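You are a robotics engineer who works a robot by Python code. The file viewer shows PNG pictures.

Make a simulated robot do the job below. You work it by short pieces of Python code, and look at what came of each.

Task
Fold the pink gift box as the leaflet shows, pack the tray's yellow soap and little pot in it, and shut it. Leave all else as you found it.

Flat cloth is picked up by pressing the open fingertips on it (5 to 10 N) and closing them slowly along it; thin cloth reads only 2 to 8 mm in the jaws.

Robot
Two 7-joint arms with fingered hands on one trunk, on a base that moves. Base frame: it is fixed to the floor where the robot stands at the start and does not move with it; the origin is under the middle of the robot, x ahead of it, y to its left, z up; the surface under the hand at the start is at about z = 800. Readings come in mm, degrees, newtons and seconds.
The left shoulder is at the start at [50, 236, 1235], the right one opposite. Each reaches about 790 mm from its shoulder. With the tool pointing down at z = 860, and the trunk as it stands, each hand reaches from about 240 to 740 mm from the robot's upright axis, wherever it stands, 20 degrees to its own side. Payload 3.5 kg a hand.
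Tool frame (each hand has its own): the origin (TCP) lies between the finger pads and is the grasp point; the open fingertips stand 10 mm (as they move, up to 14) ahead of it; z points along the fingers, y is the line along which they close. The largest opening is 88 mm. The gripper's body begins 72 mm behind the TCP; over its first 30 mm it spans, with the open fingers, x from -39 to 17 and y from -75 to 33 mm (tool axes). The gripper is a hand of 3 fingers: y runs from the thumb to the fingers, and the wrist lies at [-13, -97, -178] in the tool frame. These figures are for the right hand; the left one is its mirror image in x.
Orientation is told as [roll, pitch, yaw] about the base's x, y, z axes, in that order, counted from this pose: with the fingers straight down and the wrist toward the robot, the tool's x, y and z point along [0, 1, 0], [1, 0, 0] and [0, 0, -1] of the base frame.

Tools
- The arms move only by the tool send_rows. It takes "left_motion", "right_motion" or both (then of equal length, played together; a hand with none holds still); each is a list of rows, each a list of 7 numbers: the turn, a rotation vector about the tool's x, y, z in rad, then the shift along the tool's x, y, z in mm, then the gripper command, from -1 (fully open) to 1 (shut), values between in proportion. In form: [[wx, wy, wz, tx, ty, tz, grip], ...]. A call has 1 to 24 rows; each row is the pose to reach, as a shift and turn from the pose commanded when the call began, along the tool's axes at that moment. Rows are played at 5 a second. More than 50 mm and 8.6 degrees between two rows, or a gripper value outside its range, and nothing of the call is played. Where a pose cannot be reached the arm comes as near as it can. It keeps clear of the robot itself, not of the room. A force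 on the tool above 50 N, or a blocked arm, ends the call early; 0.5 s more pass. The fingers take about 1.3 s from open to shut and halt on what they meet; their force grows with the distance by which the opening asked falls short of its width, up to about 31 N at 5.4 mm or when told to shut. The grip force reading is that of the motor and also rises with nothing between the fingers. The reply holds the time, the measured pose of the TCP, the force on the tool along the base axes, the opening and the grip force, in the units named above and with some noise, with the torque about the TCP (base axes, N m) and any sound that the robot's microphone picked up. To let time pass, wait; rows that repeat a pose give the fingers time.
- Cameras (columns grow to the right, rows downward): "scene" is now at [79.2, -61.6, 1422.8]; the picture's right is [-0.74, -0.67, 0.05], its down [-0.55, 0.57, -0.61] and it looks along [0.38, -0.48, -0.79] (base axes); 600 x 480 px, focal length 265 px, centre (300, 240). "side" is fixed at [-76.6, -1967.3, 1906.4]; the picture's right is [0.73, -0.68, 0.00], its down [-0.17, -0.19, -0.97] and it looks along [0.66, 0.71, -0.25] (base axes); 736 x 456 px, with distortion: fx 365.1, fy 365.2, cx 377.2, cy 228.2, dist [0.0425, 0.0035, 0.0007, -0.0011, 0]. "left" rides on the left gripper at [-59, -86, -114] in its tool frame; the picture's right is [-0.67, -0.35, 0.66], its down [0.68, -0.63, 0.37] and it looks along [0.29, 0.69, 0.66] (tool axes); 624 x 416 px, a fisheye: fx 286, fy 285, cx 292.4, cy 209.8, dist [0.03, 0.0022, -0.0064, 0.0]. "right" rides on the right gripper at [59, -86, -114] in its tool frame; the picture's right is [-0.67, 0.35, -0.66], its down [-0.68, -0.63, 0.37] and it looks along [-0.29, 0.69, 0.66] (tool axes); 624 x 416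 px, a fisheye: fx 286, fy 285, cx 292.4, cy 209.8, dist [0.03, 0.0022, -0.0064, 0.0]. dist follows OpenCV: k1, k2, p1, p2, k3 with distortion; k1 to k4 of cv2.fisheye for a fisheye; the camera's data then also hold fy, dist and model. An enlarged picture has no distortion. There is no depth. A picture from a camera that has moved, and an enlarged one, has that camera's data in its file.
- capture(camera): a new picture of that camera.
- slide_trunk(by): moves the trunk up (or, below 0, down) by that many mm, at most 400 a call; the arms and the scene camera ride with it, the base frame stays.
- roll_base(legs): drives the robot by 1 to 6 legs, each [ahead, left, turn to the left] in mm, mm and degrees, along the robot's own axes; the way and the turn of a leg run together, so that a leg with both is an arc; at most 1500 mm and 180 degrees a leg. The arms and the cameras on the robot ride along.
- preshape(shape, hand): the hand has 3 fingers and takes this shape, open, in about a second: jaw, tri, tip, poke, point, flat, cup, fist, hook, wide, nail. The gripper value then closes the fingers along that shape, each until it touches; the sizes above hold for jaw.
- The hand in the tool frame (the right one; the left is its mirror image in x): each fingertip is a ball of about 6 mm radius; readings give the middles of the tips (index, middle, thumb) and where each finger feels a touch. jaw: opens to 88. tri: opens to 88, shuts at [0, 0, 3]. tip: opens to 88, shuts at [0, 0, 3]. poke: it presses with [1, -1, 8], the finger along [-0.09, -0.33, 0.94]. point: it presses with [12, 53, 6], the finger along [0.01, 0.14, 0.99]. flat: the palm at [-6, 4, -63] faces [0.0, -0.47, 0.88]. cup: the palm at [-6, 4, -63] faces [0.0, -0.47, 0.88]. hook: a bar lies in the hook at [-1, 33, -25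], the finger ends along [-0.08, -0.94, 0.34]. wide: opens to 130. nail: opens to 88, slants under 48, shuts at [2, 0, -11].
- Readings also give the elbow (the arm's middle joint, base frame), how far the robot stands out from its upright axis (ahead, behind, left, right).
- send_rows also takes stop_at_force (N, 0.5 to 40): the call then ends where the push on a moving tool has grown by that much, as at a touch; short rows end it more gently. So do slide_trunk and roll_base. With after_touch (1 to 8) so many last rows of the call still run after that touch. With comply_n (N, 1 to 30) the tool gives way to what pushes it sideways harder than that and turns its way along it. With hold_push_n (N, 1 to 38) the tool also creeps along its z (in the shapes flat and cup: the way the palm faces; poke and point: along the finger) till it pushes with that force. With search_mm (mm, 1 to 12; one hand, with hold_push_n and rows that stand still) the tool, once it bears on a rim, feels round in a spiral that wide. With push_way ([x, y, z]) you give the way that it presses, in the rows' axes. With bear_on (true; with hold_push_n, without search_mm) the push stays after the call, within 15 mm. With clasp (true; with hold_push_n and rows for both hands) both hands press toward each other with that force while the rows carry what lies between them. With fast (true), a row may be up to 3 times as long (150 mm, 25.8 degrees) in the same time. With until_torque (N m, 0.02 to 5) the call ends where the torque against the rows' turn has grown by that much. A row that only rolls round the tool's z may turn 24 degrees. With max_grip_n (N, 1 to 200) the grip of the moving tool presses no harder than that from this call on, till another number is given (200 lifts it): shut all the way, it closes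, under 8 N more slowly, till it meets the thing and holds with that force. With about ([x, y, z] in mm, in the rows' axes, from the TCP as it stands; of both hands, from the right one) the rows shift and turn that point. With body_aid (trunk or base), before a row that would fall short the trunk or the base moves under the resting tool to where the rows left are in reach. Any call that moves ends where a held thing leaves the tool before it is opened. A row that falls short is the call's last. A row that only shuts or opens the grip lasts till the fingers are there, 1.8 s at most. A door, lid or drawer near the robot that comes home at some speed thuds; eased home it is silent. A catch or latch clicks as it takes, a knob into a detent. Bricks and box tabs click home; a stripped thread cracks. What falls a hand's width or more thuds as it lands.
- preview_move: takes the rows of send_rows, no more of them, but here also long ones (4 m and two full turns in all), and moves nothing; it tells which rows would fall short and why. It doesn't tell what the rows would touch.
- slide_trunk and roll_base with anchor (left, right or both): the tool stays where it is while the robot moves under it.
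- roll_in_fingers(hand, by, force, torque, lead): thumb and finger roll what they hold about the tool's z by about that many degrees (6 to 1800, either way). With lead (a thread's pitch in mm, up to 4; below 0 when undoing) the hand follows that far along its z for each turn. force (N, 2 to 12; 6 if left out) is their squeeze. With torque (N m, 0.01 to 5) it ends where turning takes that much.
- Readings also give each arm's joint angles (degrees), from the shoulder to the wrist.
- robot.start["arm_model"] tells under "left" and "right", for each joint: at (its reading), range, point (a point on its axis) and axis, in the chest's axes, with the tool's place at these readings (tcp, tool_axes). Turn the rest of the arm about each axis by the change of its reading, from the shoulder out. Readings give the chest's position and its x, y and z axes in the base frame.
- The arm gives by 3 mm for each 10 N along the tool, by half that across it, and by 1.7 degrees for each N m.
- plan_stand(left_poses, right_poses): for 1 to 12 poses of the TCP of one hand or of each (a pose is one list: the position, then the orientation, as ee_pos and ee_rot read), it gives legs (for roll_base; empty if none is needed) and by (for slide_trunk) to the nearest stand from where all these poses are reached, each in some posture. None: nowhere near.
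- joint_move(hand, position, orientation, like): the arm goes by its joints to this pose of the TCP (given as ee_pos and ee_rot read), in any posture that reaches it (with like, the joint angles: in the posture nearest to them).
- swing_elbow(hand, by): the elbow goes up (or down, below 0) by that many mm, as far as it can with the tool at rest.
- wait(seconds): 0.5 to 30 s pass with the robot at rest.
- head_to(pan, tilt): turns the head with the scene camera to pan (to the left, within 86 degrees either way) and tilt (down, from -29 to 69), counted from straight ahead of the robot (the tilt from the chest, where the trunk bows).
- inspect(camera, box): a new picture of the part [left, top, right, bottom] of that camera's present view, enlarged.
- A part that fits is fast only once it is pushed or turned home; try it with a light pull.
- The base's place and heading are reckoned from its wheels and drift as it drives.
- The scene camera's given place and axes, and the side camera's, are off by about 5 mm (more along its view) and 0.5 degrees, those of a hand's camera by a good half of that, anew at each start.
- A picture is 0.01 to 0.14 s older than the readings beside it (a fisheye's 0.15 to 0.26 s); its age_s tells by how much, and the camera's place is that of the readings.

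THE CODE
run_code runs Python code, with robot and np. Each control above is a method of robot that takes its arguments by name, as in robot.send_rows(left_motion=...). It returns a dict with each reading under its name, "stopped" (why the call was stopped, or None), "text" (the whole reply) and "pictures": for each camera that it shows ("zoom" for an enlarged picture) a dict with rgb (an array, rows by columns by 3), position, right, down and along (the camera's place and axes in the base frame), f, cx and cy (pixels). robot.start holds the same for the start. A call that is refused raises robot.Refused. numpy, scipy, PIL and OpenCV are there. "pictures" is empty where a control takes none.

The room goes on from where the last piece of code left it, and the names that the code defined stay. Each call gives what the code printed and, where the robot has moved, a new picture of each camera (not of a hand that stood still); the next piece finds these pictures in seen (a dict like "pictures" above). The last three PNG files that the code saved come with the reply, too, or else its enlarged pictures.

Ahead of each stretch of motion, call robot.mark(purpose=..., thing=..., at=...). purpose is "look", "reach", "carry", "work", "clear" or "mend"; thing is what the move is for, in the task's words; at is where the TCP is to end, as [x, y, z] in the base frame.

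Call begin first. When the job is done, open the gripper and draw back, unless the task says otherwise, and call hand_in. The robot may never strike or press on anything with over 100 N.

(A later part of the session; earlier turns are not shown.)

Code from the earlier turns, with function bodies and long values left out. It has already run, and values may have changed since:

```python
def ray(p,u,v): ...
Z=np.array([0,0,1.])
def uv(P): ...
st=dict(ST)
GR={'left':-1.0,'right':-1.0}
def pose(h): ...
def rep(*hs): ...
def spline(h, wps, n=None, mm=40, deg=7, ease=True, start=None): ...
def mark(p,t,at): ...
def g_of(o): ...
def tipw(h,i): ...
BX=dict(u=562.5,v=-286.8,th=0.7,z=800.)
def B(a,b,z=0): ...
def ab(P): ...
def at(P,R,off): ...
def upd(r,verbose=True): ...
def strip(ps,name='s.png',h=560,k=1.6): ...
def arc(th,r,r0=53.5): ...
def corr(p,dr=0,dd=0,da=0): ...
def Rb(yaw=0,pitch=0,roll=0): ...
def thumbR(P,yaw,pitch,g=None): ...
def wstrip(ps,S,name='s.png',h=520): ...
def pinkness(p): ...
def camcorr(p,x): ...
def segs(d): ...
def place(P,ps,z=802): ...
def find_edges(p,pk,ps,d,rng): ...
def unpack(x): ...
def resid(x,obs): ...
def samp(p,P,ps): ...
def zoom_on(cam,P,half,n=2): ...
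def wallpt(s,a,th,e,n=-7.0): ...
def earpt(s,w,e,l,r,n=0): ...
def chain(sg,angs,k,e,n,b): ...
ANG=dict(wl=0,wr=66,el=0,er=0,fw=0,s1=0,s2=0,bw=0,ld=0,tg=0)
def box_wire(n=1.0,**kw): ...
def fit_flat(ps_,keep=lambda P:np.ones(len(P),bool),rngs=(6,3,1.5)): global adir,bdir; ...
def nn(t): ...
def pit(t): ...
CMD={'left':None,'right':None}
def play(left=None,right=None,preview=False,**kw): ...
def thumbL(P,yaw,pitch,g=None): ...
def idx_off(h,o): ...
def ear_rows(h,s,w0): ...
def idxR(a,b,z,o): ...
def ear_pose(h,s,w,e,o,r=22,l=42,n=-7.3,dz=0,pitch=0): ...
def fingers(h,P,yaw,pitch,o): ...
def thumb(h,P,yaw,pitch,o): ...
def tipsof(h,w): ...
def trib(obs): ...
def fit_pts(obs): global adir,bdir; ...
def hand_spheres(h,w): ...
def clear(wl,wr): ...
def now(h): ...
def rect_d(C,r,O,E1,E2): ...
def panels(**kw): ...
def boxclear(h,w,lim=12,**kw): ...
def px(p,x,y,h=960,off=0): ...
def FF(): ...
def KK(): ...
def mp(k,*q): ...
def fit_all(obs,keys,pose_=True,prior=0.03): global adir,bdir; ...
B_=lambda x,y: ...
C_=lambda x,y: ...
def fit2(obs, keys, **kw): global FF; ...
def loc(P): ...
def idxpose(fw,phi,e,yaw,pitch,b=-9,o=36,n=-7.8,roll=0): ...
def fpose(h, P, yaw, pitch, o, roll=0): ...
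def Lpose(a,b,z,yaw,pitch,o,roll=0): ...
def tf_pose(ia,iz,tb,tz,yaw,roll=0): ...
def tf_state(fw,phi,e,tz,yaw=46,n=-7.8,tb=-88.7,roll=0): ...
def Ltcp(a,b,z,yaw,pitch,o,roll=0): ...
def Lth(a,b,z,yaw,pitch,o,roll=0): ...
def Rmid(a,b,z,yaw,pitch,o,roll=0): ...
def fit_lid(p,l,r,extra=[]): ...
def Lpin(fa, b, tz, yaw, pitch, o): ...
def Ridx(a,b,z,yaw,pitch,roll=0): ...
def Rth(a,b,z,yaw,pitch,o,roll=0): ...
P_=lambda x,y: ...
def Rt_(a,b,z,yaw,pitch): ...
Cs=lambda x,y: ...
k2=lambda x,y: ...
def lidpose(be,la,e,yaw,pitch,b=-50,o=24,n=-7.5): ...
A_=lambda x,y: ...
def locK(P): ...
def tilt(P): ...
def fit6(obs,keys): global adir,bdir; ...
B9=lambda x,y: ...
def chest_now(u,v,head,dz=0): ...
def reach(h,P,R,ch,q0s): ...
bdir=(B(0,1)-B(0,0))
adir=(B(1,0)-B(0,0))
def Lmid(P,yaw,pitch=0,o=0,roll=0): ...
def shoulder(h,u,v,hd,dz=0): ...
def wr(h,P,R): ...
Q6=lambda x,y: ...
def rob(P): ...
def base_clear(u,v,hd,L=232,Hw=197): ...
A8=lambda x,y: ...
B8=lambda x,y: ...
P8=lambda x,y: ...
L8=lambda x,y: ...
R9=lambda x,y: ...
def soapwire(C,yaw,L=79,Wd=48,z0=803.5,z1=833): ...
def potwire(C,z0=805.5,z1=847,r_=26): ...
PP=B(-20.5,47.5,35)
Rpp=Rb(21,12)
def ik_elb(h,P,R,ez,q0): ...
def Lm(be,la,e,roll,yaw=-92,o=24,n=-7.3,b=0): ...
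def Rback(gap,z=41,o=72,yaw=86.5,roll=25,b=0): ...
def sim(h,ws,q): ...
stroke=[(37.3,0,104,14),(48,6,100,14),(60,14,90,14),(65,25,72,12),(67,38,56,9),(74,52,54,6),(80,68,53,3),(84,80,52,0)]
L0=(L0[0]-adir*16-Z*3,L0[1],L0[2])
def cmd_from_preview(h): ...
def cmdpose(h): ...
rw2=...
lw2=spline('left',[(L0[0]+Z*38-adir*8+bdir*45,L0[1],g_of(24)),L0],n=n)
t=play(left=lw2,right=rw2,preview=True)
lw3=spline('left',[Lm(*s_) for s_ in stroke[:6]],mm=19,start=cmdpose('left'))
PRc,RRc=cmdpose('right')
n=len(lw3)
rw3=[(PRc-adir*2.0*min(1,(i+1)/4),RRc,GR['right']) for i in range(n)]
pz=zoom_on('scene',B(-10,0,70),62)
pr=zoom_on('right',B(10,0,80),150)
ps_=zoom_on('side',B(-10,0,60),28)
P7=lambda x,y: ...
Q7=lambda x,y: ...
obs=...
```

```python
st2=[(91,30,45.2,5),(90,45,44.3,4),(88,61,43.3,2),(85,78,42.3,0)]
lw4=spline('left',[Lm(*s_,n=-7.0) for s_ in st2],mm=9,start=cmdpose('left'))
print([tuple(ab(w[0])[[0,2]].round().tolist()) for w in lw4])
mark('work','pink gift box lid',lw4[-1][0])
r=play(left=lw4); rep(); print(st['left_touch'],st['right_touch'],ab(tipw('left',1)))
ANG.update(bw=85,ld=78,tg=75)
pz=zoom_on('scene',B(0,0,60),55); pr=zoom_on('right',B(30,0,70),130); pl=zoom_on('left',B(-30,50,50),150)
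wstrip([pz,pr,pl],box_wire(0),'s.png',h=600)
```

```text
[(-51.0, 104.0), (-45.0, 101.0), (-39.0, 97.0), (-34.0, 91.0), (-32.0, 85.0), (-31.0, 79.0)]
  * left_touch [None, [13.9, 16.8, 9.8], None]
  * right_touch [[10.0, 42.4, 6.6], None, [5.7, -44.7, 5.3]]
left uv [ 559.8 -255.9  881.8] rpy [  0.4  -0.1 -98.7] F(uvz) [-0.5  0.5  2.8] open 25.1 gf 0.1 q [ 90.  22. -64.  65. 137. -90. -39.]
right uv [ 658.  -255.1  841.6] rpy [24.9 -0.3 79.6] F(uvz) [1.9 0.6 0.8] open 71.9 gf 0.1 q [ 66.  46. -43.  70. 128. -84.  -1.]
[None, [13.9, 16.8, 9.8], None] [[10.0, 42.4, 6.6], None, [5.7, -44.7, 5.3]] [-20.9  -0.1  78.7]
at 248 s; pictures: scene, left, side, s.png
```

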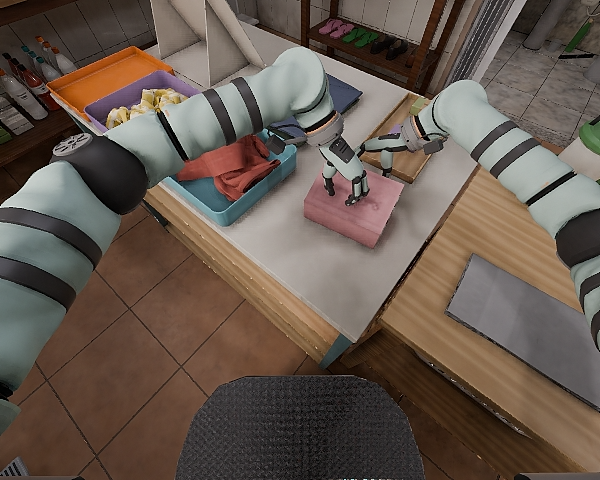

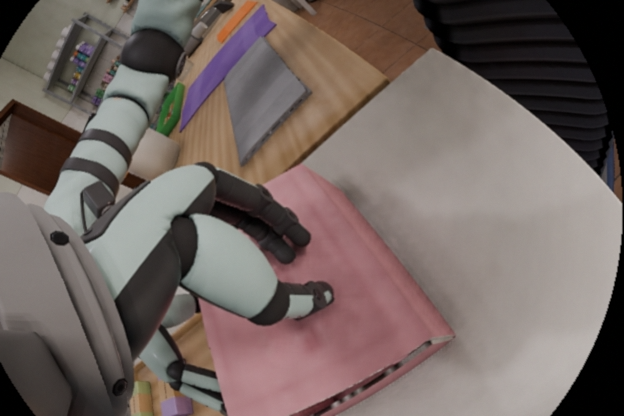

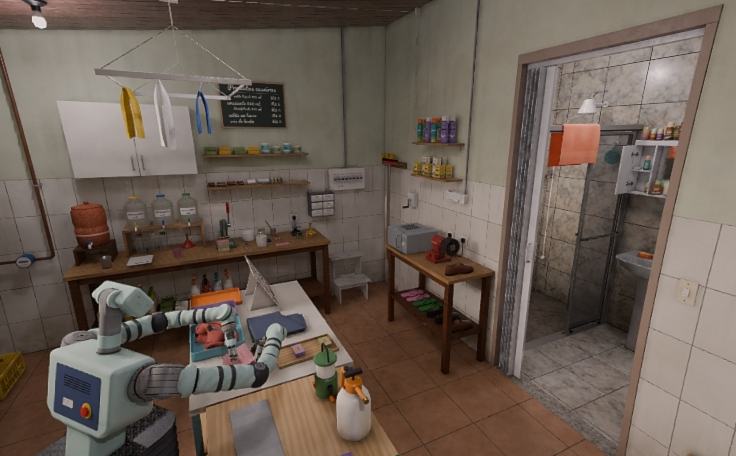

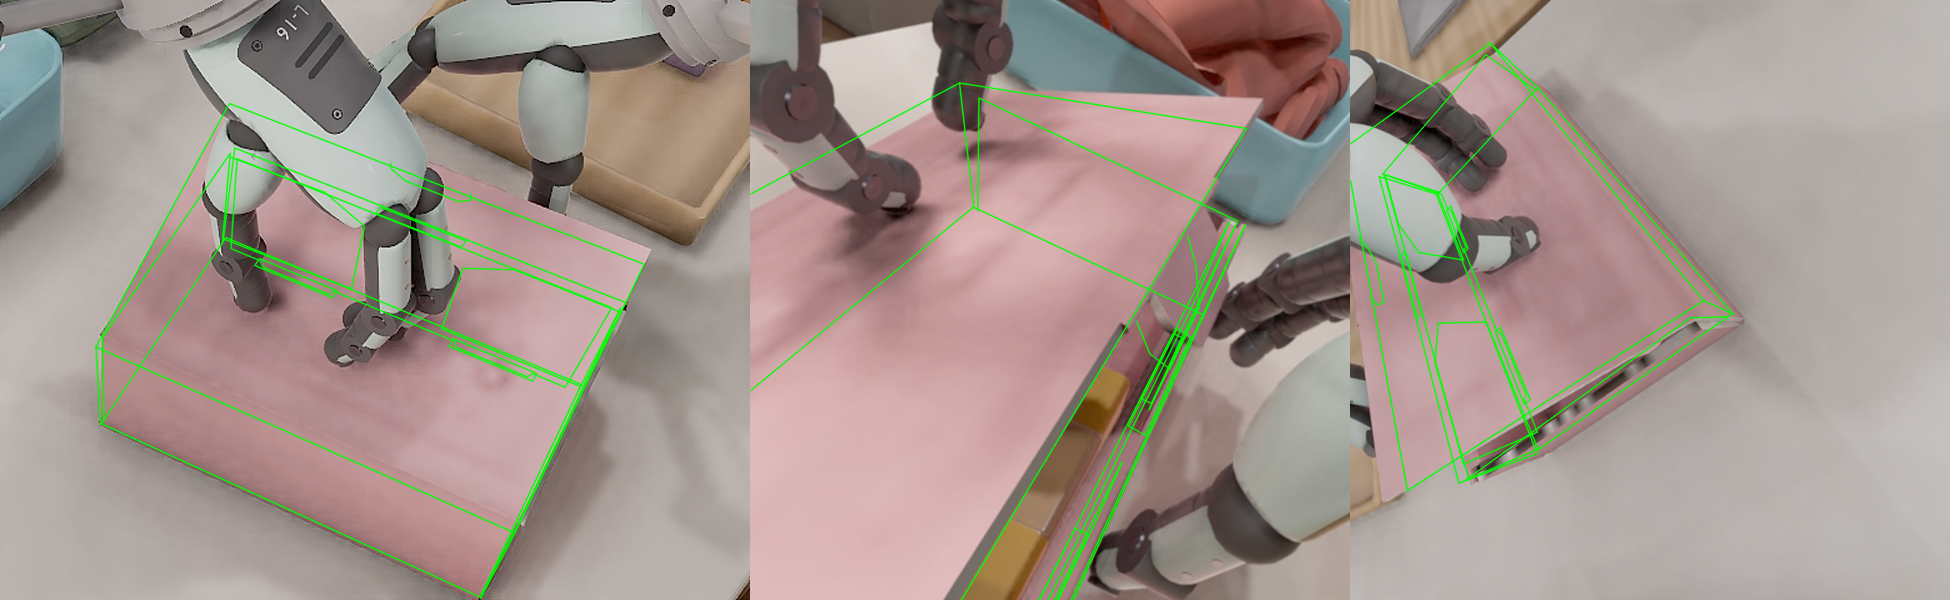

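```python
pr=zoom_on('right',B(54,0,70),62,3); pr2=zoom_on('right',B(10,20,75),130); ps_=zoom_on('side',B(30,0,70),14)
strip([pr,pr2],'s.png',h=936,k=1.3); strip([ps_],'s2.png',h=600,k=1.4); print(ab(pr['position']),st['left_fingertips'])
```

```text
[ 55.1 -84.6 168.2] [[-4.4, 18.3, 2.2], [9.9, 18.2, 2.7], [0.8, -18.7, 1.6]]
at 248 s; pictures: s.png, s2.png
```

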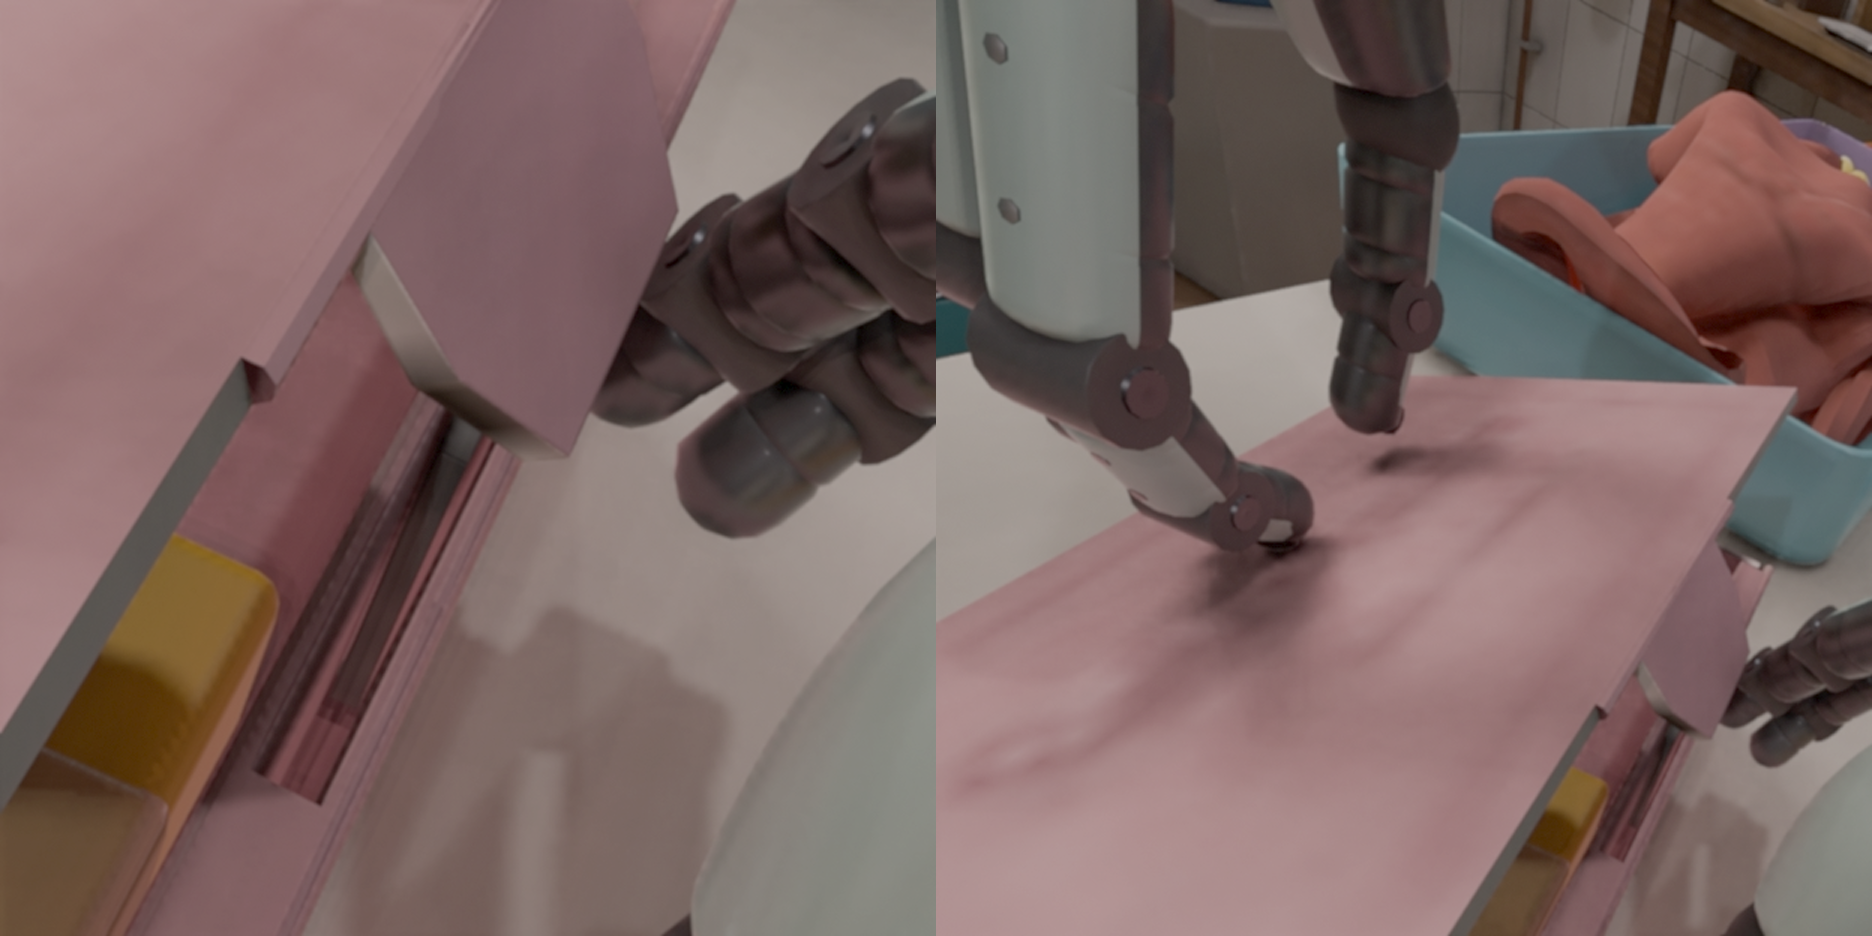

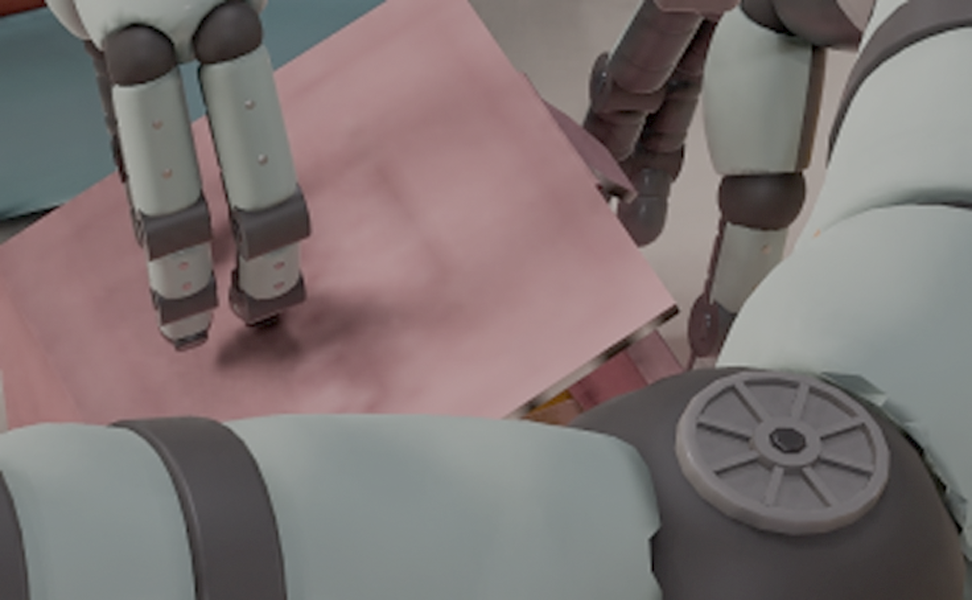

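```python
R9=lambda x,y:px(pr,x,y,936); S9=lambda x,y:px(pr2,x,y,936,936); P6=lambda x,y:px(pz,x,y,600); 
ANG.update(bw=90,ld=69,tg=70)
obs=[(pr,R9(257,771),('F',1,5.6,-1.25,-18)),(pr,R9(322,804),('F',1,0.9,-1.25,-18)),(pr,R9(569,456),('K',2,18.7,-1.25,-11)),(pr,R9(678,211),('K',2,18.7,-1.25,11)),(pr,R9(520,460),('K',2,18.7,1.25,-11)),(pr,R9(372,236),('K',2,1,-1.25,-16)),
(pr2,S9(1797,387),('K',1,109.5,-1.25,81.7)),(pr2,S9(1773,569),('F',0,54,-1.25,82.3))]
BXo=dict(BX)
fit_all(obs,['bw','ld','tg'],prior=0.1)
print('tip',ab(chain(-1,KK(),2,18.7,0,0)),'hinge',ab(chain(-1,KK(),2,0,0,0)),'slot',ab(chain(1,FF(),1,0.9,-1.25,0)),ab(chain(1,FF(),1,5.6,-1.25,0)))
print('left mid',ab(tipw('left',1)),locK(tipw('left',1)),[ab(tipw('right',i)) for i in range(3)])
wstrip([pr,pr2],box_wire(-1.25),'s.png',h=936)
```

```text
pose [ 592.1 -269.6    9.9] {'bw': 90.5, 'ld': 66.9, 'tg': 70.6}
[0.3 0.3 0.3 0.5 0.3 0.8 0.4 0.4]
tip [58.5 -0.  86.3] hinge [ 46.   -0.  100.2] slot [55.6 -0.  56. ] [51.  -0.  56.8]
left mid [-19.9   0.6  78.7] (np.float64(41.7), np.float64(-5.5)) [array([63.6, 44.8, 39.3]), array([75.9, 44.7, 33.5]), array([ 64.3, -40.2,  39.1])]
at 248 s; pictures: s.png
```

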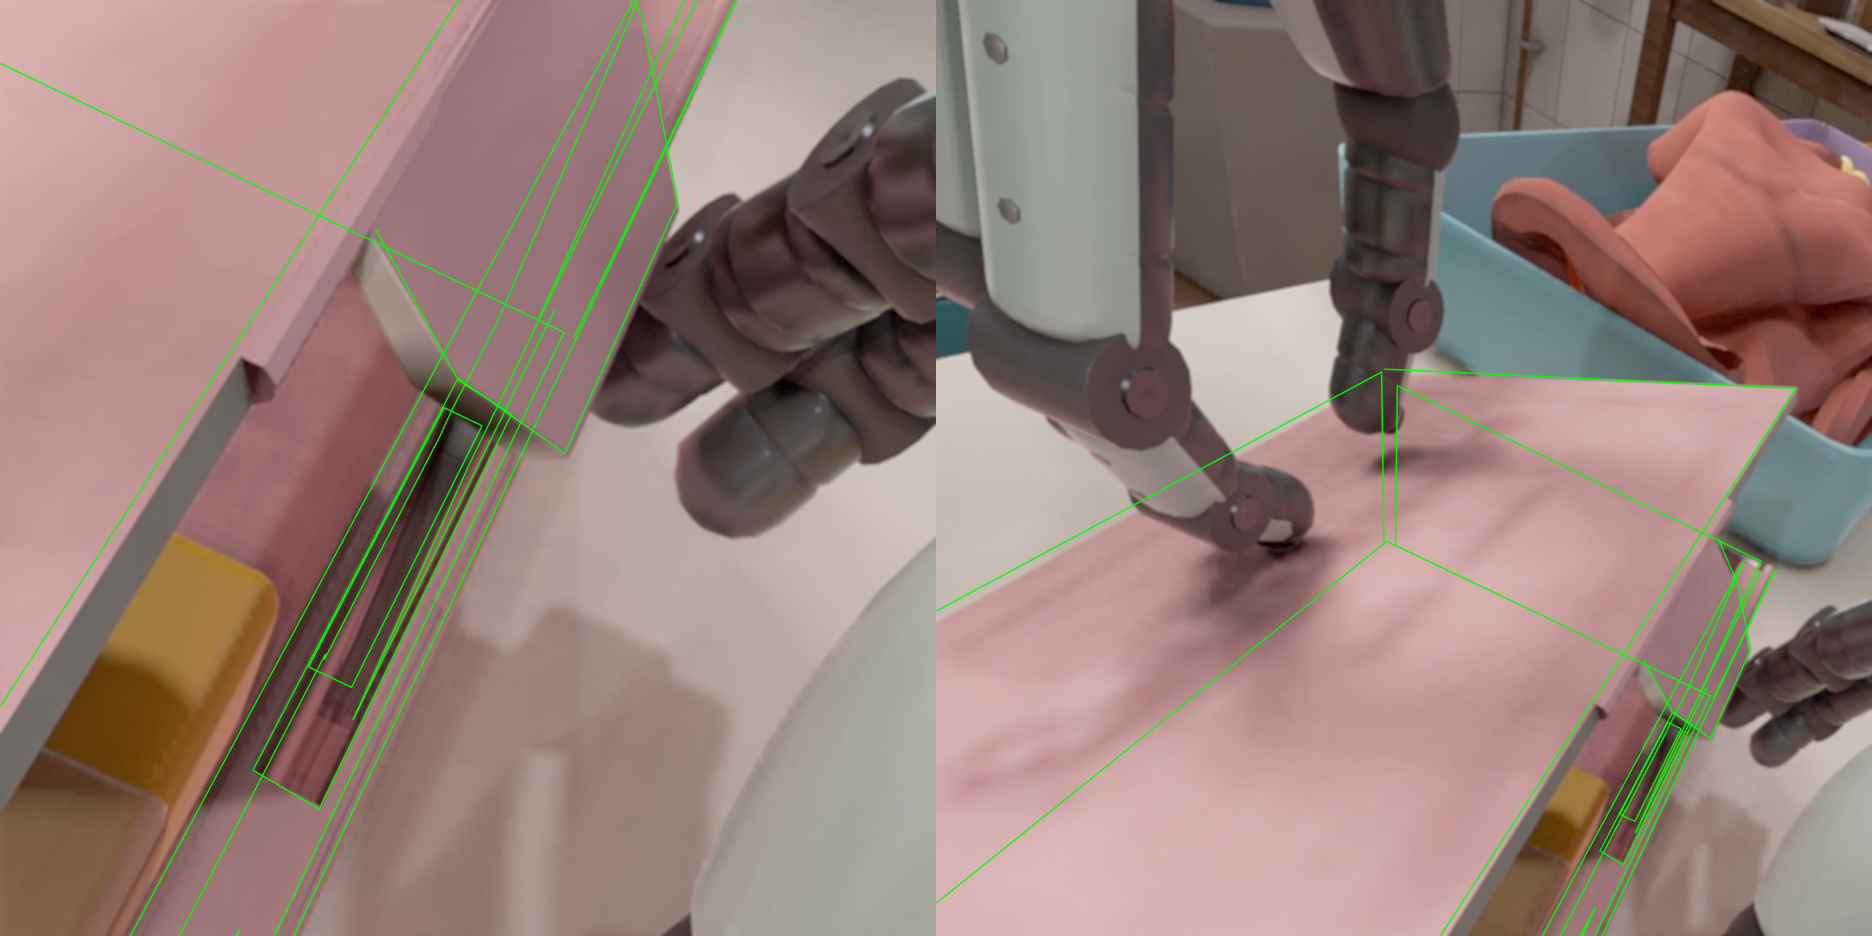

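```python
def rel(left=None,right=None,**kw):
    n=max(len(x) for x in(left,right) if x); a={}
    for h,x in(('left',left),('right',right)):
        if x:
            R=pose(h)[1]; x=x+[x[-1]]*(n-len(x))
            a[h+'_motion']=[[0,0,0]+[float(c) for c in R.T@(adir*d[0]+bdir*d[1]+Z*d[2])]+[float(GR[h])] for d in x]; CMD[h]=None
    return upd(robot.send_rows(**a,**kw))
mark('work','pink gift box lid',pose('left')[0]-adir*7-Z*8.3)
r=rel(left=[(1,0,-3),(1.3,0,-5.8),(0.3,0,-7.5),(-2.5,0,-8),(-5,0,-8.2),(-7,0,-8.3)]); rep(); print(ab(tipw('left',1)))
pr=zoom_on('right',B(54,0,62),62,3); pr2=zoom_on('right',B(10,20,75),130)
strip([pr,pr2],'s.png',h=936,k=1.3)
```

```text
* left_touch [None, [13.2, 17.3, 9.5], None]
  * right_touch [[8.4, 28.6, 8.0], None, [5.3, -24.6, 7.2]]
left uv [ 553.5 -258.9  872.6] rpy [  0.3   0.  -98.7] F(uvz) [1.2 0.4 3.2] open 24.9 gf 0.1 q [ 89.  23. -64.  68. 135. -89. -38.]
right uv [ 657.5 -255.2  841.5] rpy [24.9 -0.3 79.6] F(uvz) [ 1.1 -0.1  0.1] open 65.1 gf 7.0 q [ 66.  46. -43.  70. 128. -84.  -1.]
[-28.1  -1.4  69.1]
at 249 s; pictures: scene, right, left, side, s.png
```

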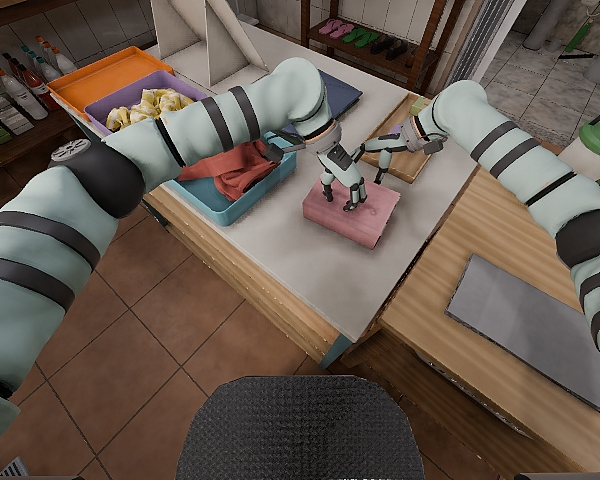

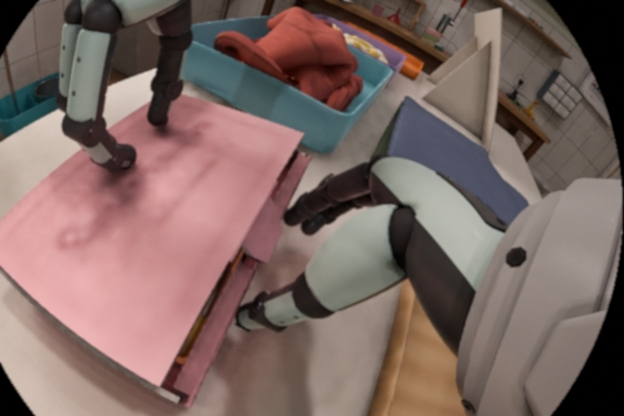

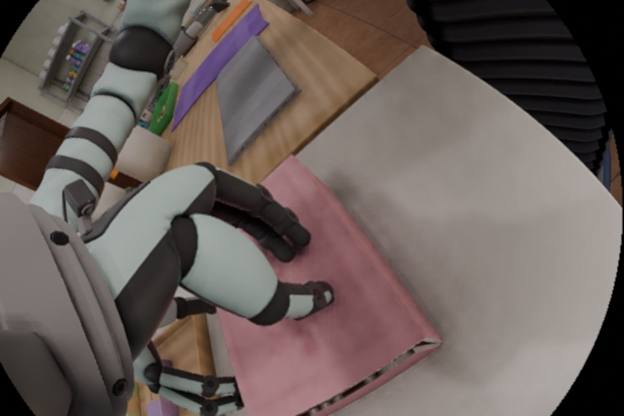

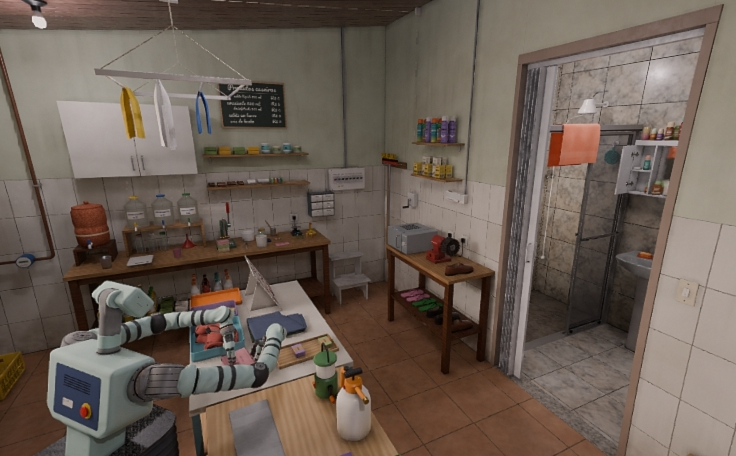

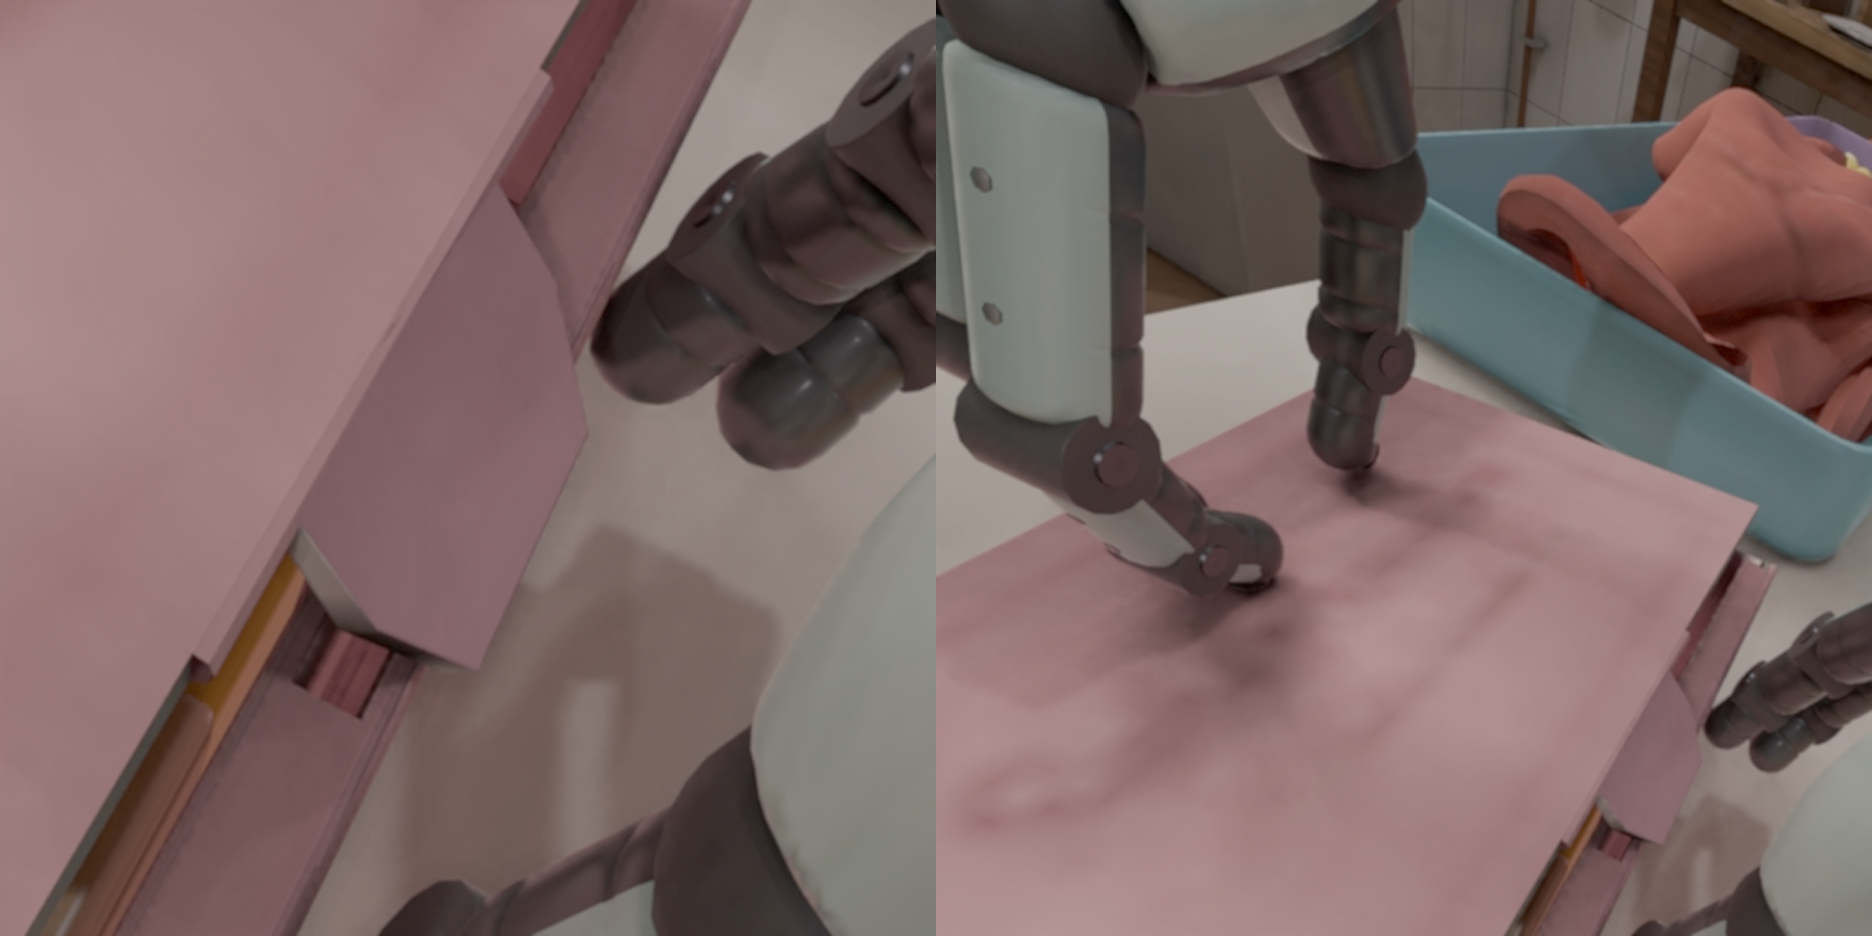

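```python
R9=lambda x,y:px(pr,x,y,936); S9=lambda x,y:px(pr2,x,y,936,936)
ANG.update(bw=90,ld=79,tg=70)
obs=[(pr,R9(294,682),('F',1,5.6,-1.25,-18)),(pr,R9(362,718),('F',1,0.9,-1.25,-18)),(pr,R9(480,668),('K',2,18.7,-1.25,-11)),(pr,R9(587,432),('K',2,18.7,-1.25,11)),(pr,R9(300,529),('K',2,1,-1.25,-16)),(pr,R9(499,184),('K',2,1,-1.25,16)),
(pr2,S9(1757,507),('K',1,109.5,-1.25,81.7)),(pr2,S9(1777,569),('F',0,54,-1.25,82.3))]
fit_all(obs,['bw','ld','tg'],prior=0.1)
print('tip',ab(chain(-1,KK(),2,18.7,0,0)),'hinge',ab(chain(-1,KK(),2,0,0,0)))
print('left mid',ab(tipw('left',1)),locK(tipw('left',1)),[ab(tipw('right',i)) for i in range(3)],st['right_fingertips'])
print('cmd-meas',uv(cmd_from_preview('right')),uv(cmd_from_preview('left')))
# the index ball as the hand camera sees it
o_,d_=ray(pr,*R9(654,343)); T=tipw('right',0); print('idx ray miss',ab(o_+d_*((T-o_)@d_))-ab(T),'px radius ->',60/1.5/pr['f']*np.linalg.norm(T-o_))
wstrip([pr,pr2],box_wire(-1.25),'s.png',h=936)
```

```text
pose [ 591.1 -270.1    9.2] {'bw': 83.4, 'ld': 90.8, 'tg': 52.4}
[0.2 0.3 0.5 0.3 0.5 0.6 0.6 0.5]
tip [59.8 -0.  54.8] hinge [47.  -0.  68.4]
left mid [-27.   -1.5  69.1] (np.float64(37.2), np.float64(-8.2)) [array([63.4, 33.8, 38.7]), array([75.3, 38.6, 33.6]), array([ 65.5, -21.3,  38.1])] [[4.1, 29.4, 4.6], [-8.7, 34.7, 4.3], [0.1, -25.5, 3.1]]
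cmd-meas [-0.9  0.4  0. ] [-1.7  1.7 -1. ]
idx ray miss [-0.3  1.6  1.5] px radius -> 5.092128565625067
at 249 s; pictures: scene, side, s.png
```

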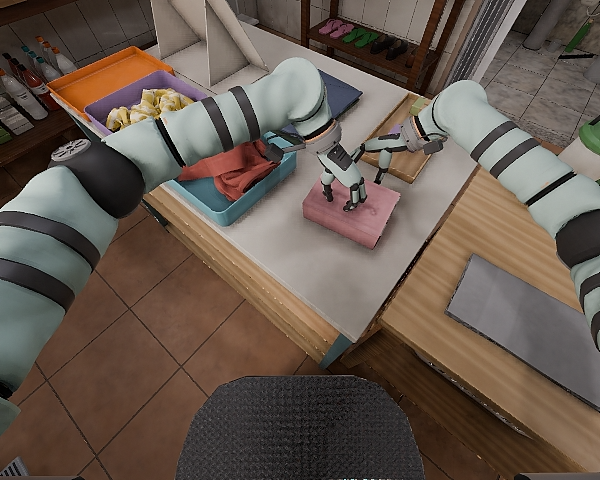

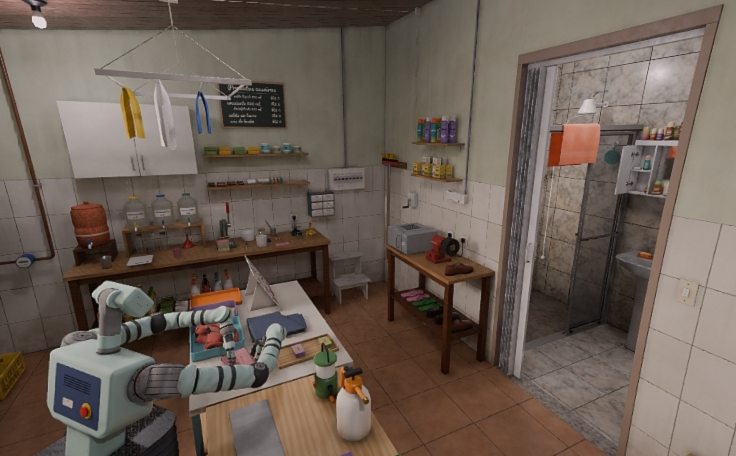

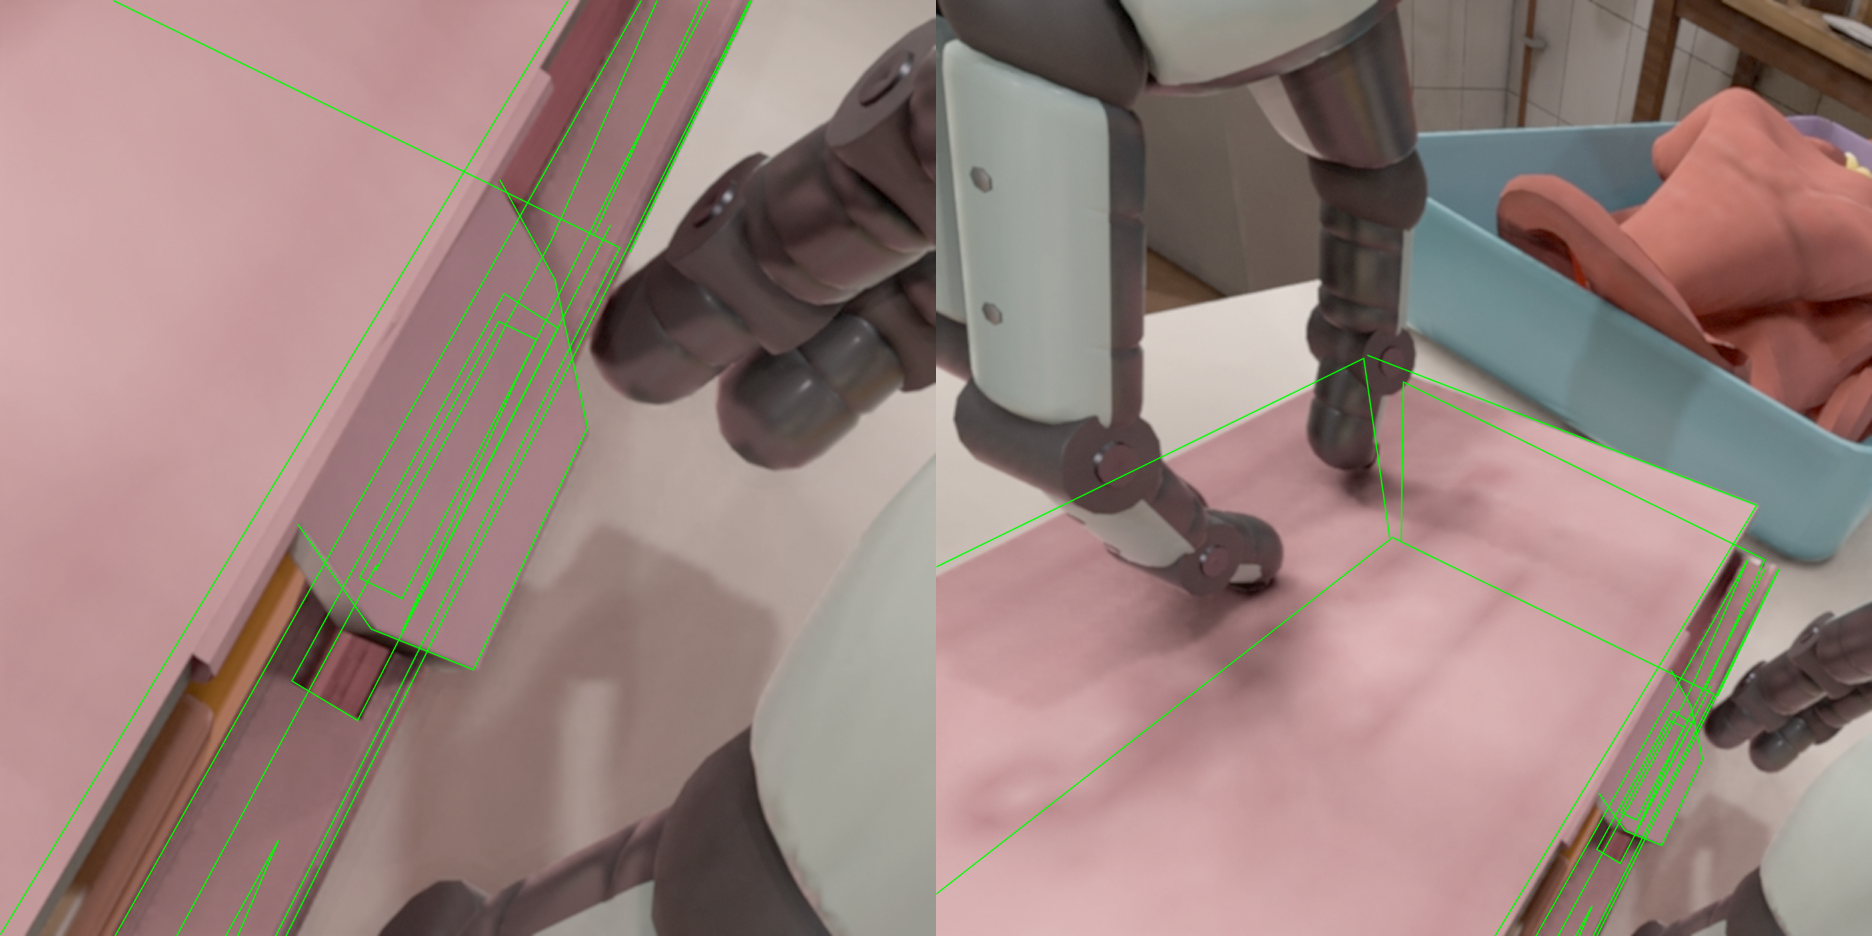

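```python
mark('mend','pink gift box lid',pose('left')[0]-adir*1.5+Z*3.2)
GR['right']=g_of(76)
r=rel(left=[(-0.3,0,1.8),(-0.9,0,3.0),(-1.5,0,3.2)],right=[(1.5,0,0),(2.5,0,0)]); rep(); print(ab(tipw('left',1)),st['right_touch'],st['right_fingertips'])
pr=zoom_on('right',B(54,0,62),62,3); pr2=zoom_on('right',B(10,20,75),130)
strip([pr,pr2],'s.png',h=936,k=1.3)
```

```text
* left_touch [None, [13.0, 17.1, 9.5], None]
left uv [ 552.7 -258.2  876.2] rpy [  0.3   0.  -98.7] F(uvz) [ 0.2 -0.4  2.3] open 24.9 gf 0.2 q [ 89.  23. -64.  69. 136. -89. -38.]
right uv [ 659.9 -255.2  842. ] rpy [25.  -0.1 79.5] F(uvz) [ 0.3  0.3 -0.4] open 76.7 gf 0.1 q [ 66.  46. -43.  69. 128. -84.  -1.]
[-27.   -1.5  71.9] None [[5.3, 43.7, 3.2], [-8.5, 43.7, 4.3], [-0.1, -44.4, 3.8]]
at 250 s; pictures: scene, right, left, side, s.png
```

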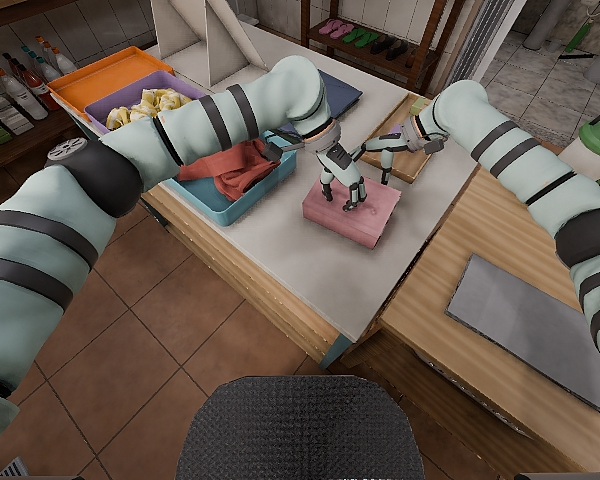

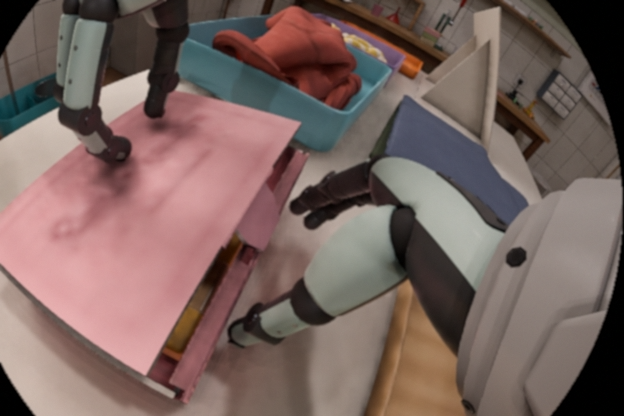

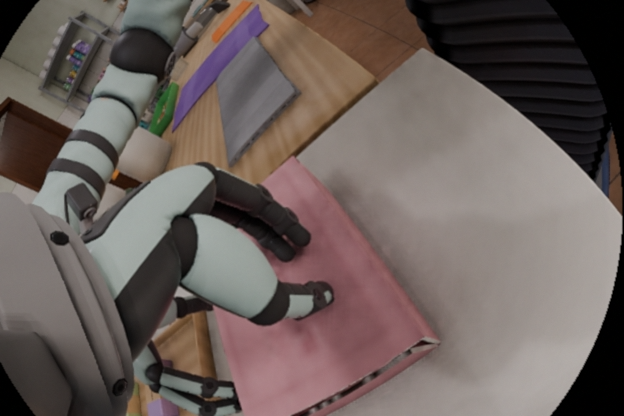

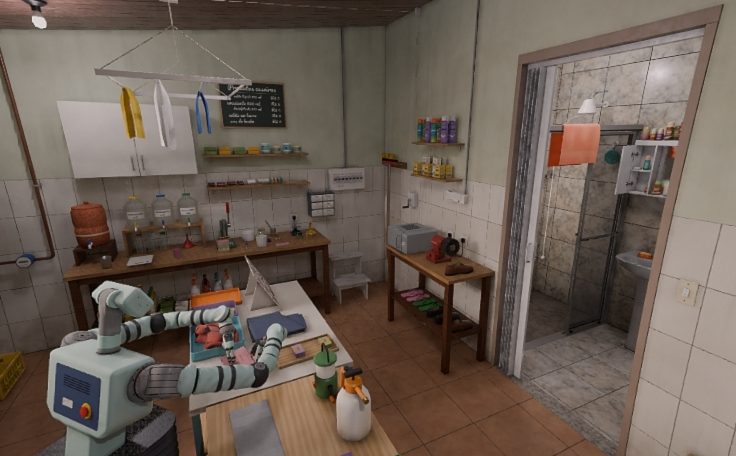

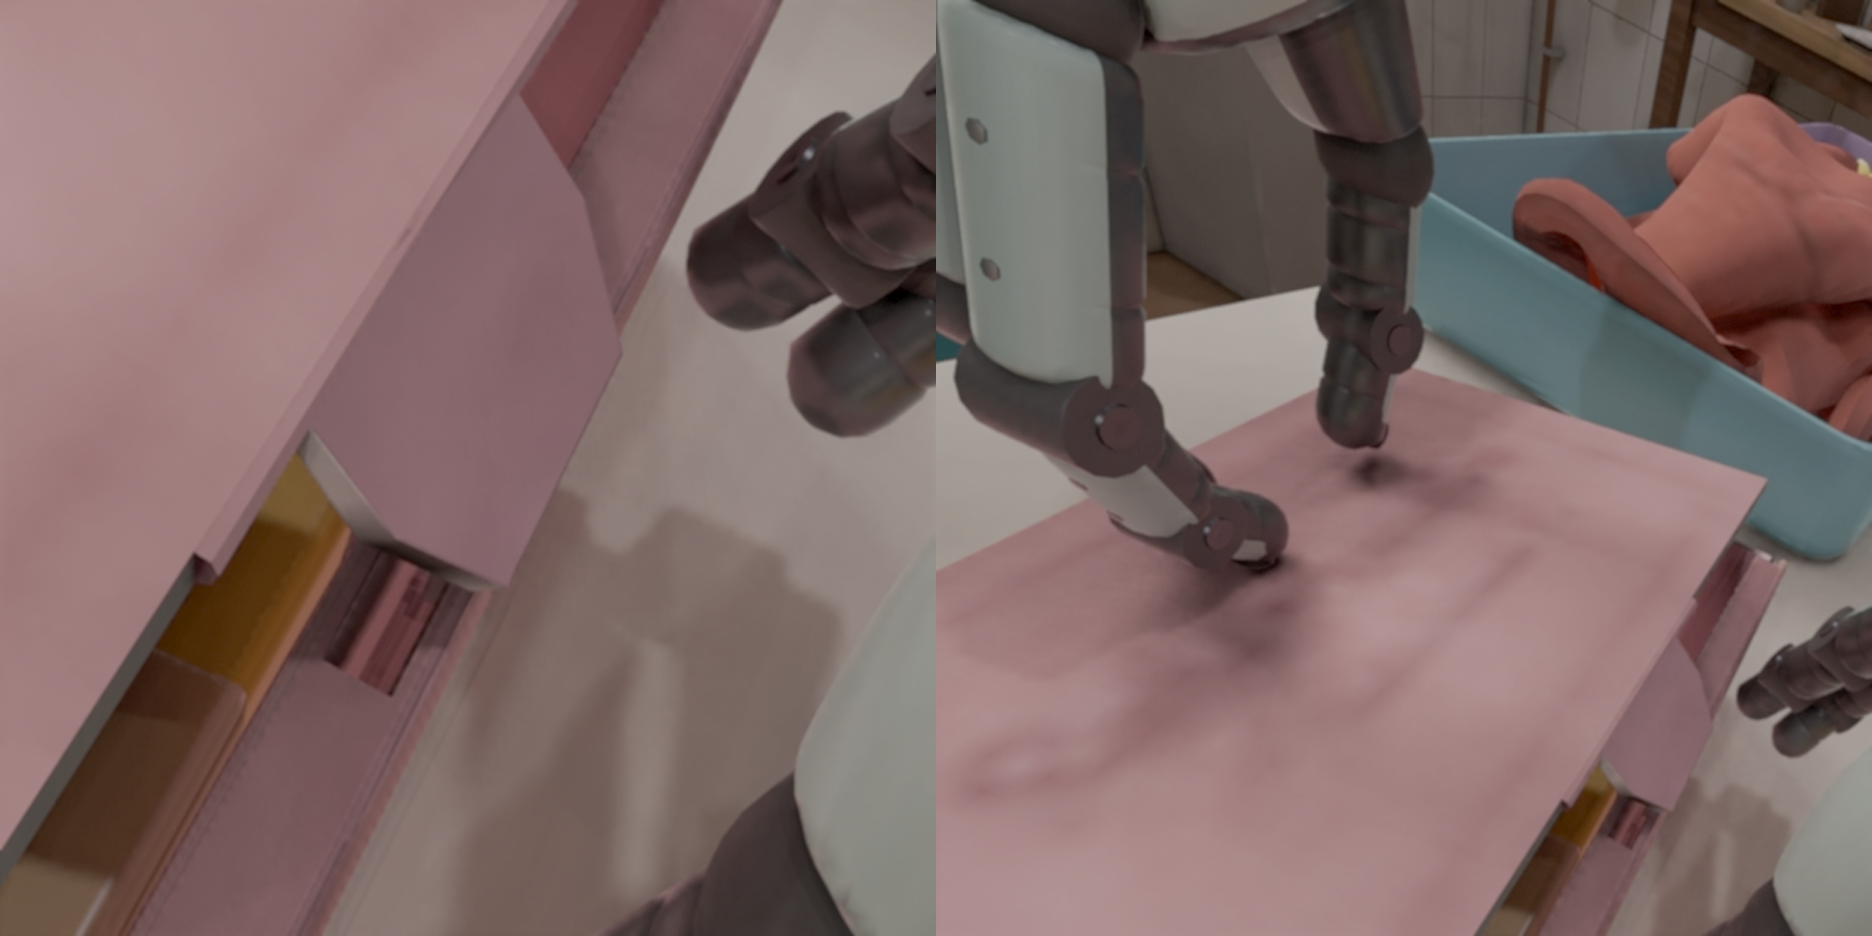

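```python
def fit_tongue(slot_in,slot_out,tipR,tipL,rootR,rootL,lidFL,fwL):
    R9=lambda q:px(pr,q[0],q[1],936); S9=lambda q:px(pr2,q[0],q[1],936,936)
    obs=[(pr,slot_in,('F',1,5.6,-1.25,-18)),(pr,slot_out,('F',1,0.9,-1.25,-18)),(pr,tipR,('K',2,18.7,-1.25,-11)),(pr,tipL,('K',2,18.7,-1.25,11)),(pr,rootR,('K',2,1,-1.25,-16)),(pr,rootL,('K',2,1,-1.25,16)),
    (pr2,lidFL,('K',1,109.5,-1.25,81.7)),(pr2,fwL,('F',0,54,-1.25,82.3))]
    obs=[(p,(R9 if p is pr else S9)(q),m) for p,q,m in obs if q is not None]
    fit_all(obs,['bw','ld','tg'],prior=0.05)
    print('phi',round(180-ANG['bw']-ANG['ld'],1),'tip',ab(chain(-1,KK(),2,18.7,0,0)),'outer',ab(chain(-1,KK(),2,18.7,-1.25,0)),'inner',ab(chain(-1,KK(),2,18.7,1.25,0)),'hinge',ab(chain(-1,KK(),2,0,0,0)))
    print('left mid',ab(tipw('left',1)),locK(tipw('left',1)),'right',[ab(tipw('right',i)) for i in range(3)])
fit_tongue((324,661),(391,695),(509,586),(621,352),(311,431),(520,94),(1766,479),(1786,563))
```

```text
pose [ 590.6 -269.1    9.5] {'bw': 82.0, 'ld': 88.9, 'tg': 52.7}
[0.2 0.3 0.5 0.6 0.5 0.6 0.6 0.7]
phi 9.2 tip [58.2  0.  61.8] outer [59.1 -0.  62.7] inner [57.4 -0.  60.9] hinge [44.7 -0.  74.7]
left mid [-26.7  -2.5  71.9] (np.float64(39.9), np.float64(-8.6)) right [array([66.5, 46.1, 40.9]), array([78.5, 45.6, 34.1]), array([ 67.1, -42.1,  37.9])]
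at 250 s; pictures: none, as the robot has not moved
```

```python
def Rix(a,b,z,yaw=94,o=62,roll=25):
    R=Rb(yaw,0,roll); return (at(B(a,b,z),R,[5.4,o/2+5.6,3.4]),R,g_of(o))
rw=spline('right',[Rix(76,32,58,89,70),Rix(79,10,77,93,63),Rix(73,0,77)],mm=14,start=cmdpose('right'))
n=len(rw); PLc,RLc=cmdpose('left')
lw=[(PLc+adir*8.0*min(1,(i+1)/5)+Z*1.9*min(1,(i+1)/2),RLc,GR['left']) for i in range(n)]
for a,b in zip(lw,rw): print(ab(b[0]).round(),clear(a,b)[0],boxclear('right',b,5,bw=89.6,ld=79.6,tg=53))
t=play(left=lw,right=rw,preview=True)
if 'every row is in reach' in t:
    mark('work','pink gift box tongue',rw[-1][0])
    r=play(left=lw,right=rw); rep(); print(st['right_touch'])
    pr=zoom_on('right',B(56,0,66),52,3); pr2=zoom_on('right',B(10,20,75),110)
    strip([pr,pr2],'s.png',h=936,k=1.3)
```

```text
[75. -1. 48.] 95 {}
[80. -6. 55.] 94 {}
[ 83. -13.  64.] 91 {}
[ 86. -21.  75.] 89 {}
[ 87. -28.  78.] 86 {}
[ 82. -36.  78.] 80 {}
every row is in reach
  * left_touch [None, [13.1, 16.2, 9.8], None]
left uv [ 559.2 -256.4  878.4] rpy [  0.3   0.  -98.7] F(uvz) [-0.4 -0.4  1.4] open 24.9 gf 0.0 q [ 90.  22. -64.  66. 136. -90. -38.]
right uv [ 677.5 -291.   878.3] rpy [24.9 -0.2 86.1] F(uvz) [-0.7 -0.2 -0.2] open 64.2 gf 0.2 q [ 68.  50. -42.  68. 138. -96.  -3.]
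None
at 253 s; pictures: scene, right, left, side, s.png
```

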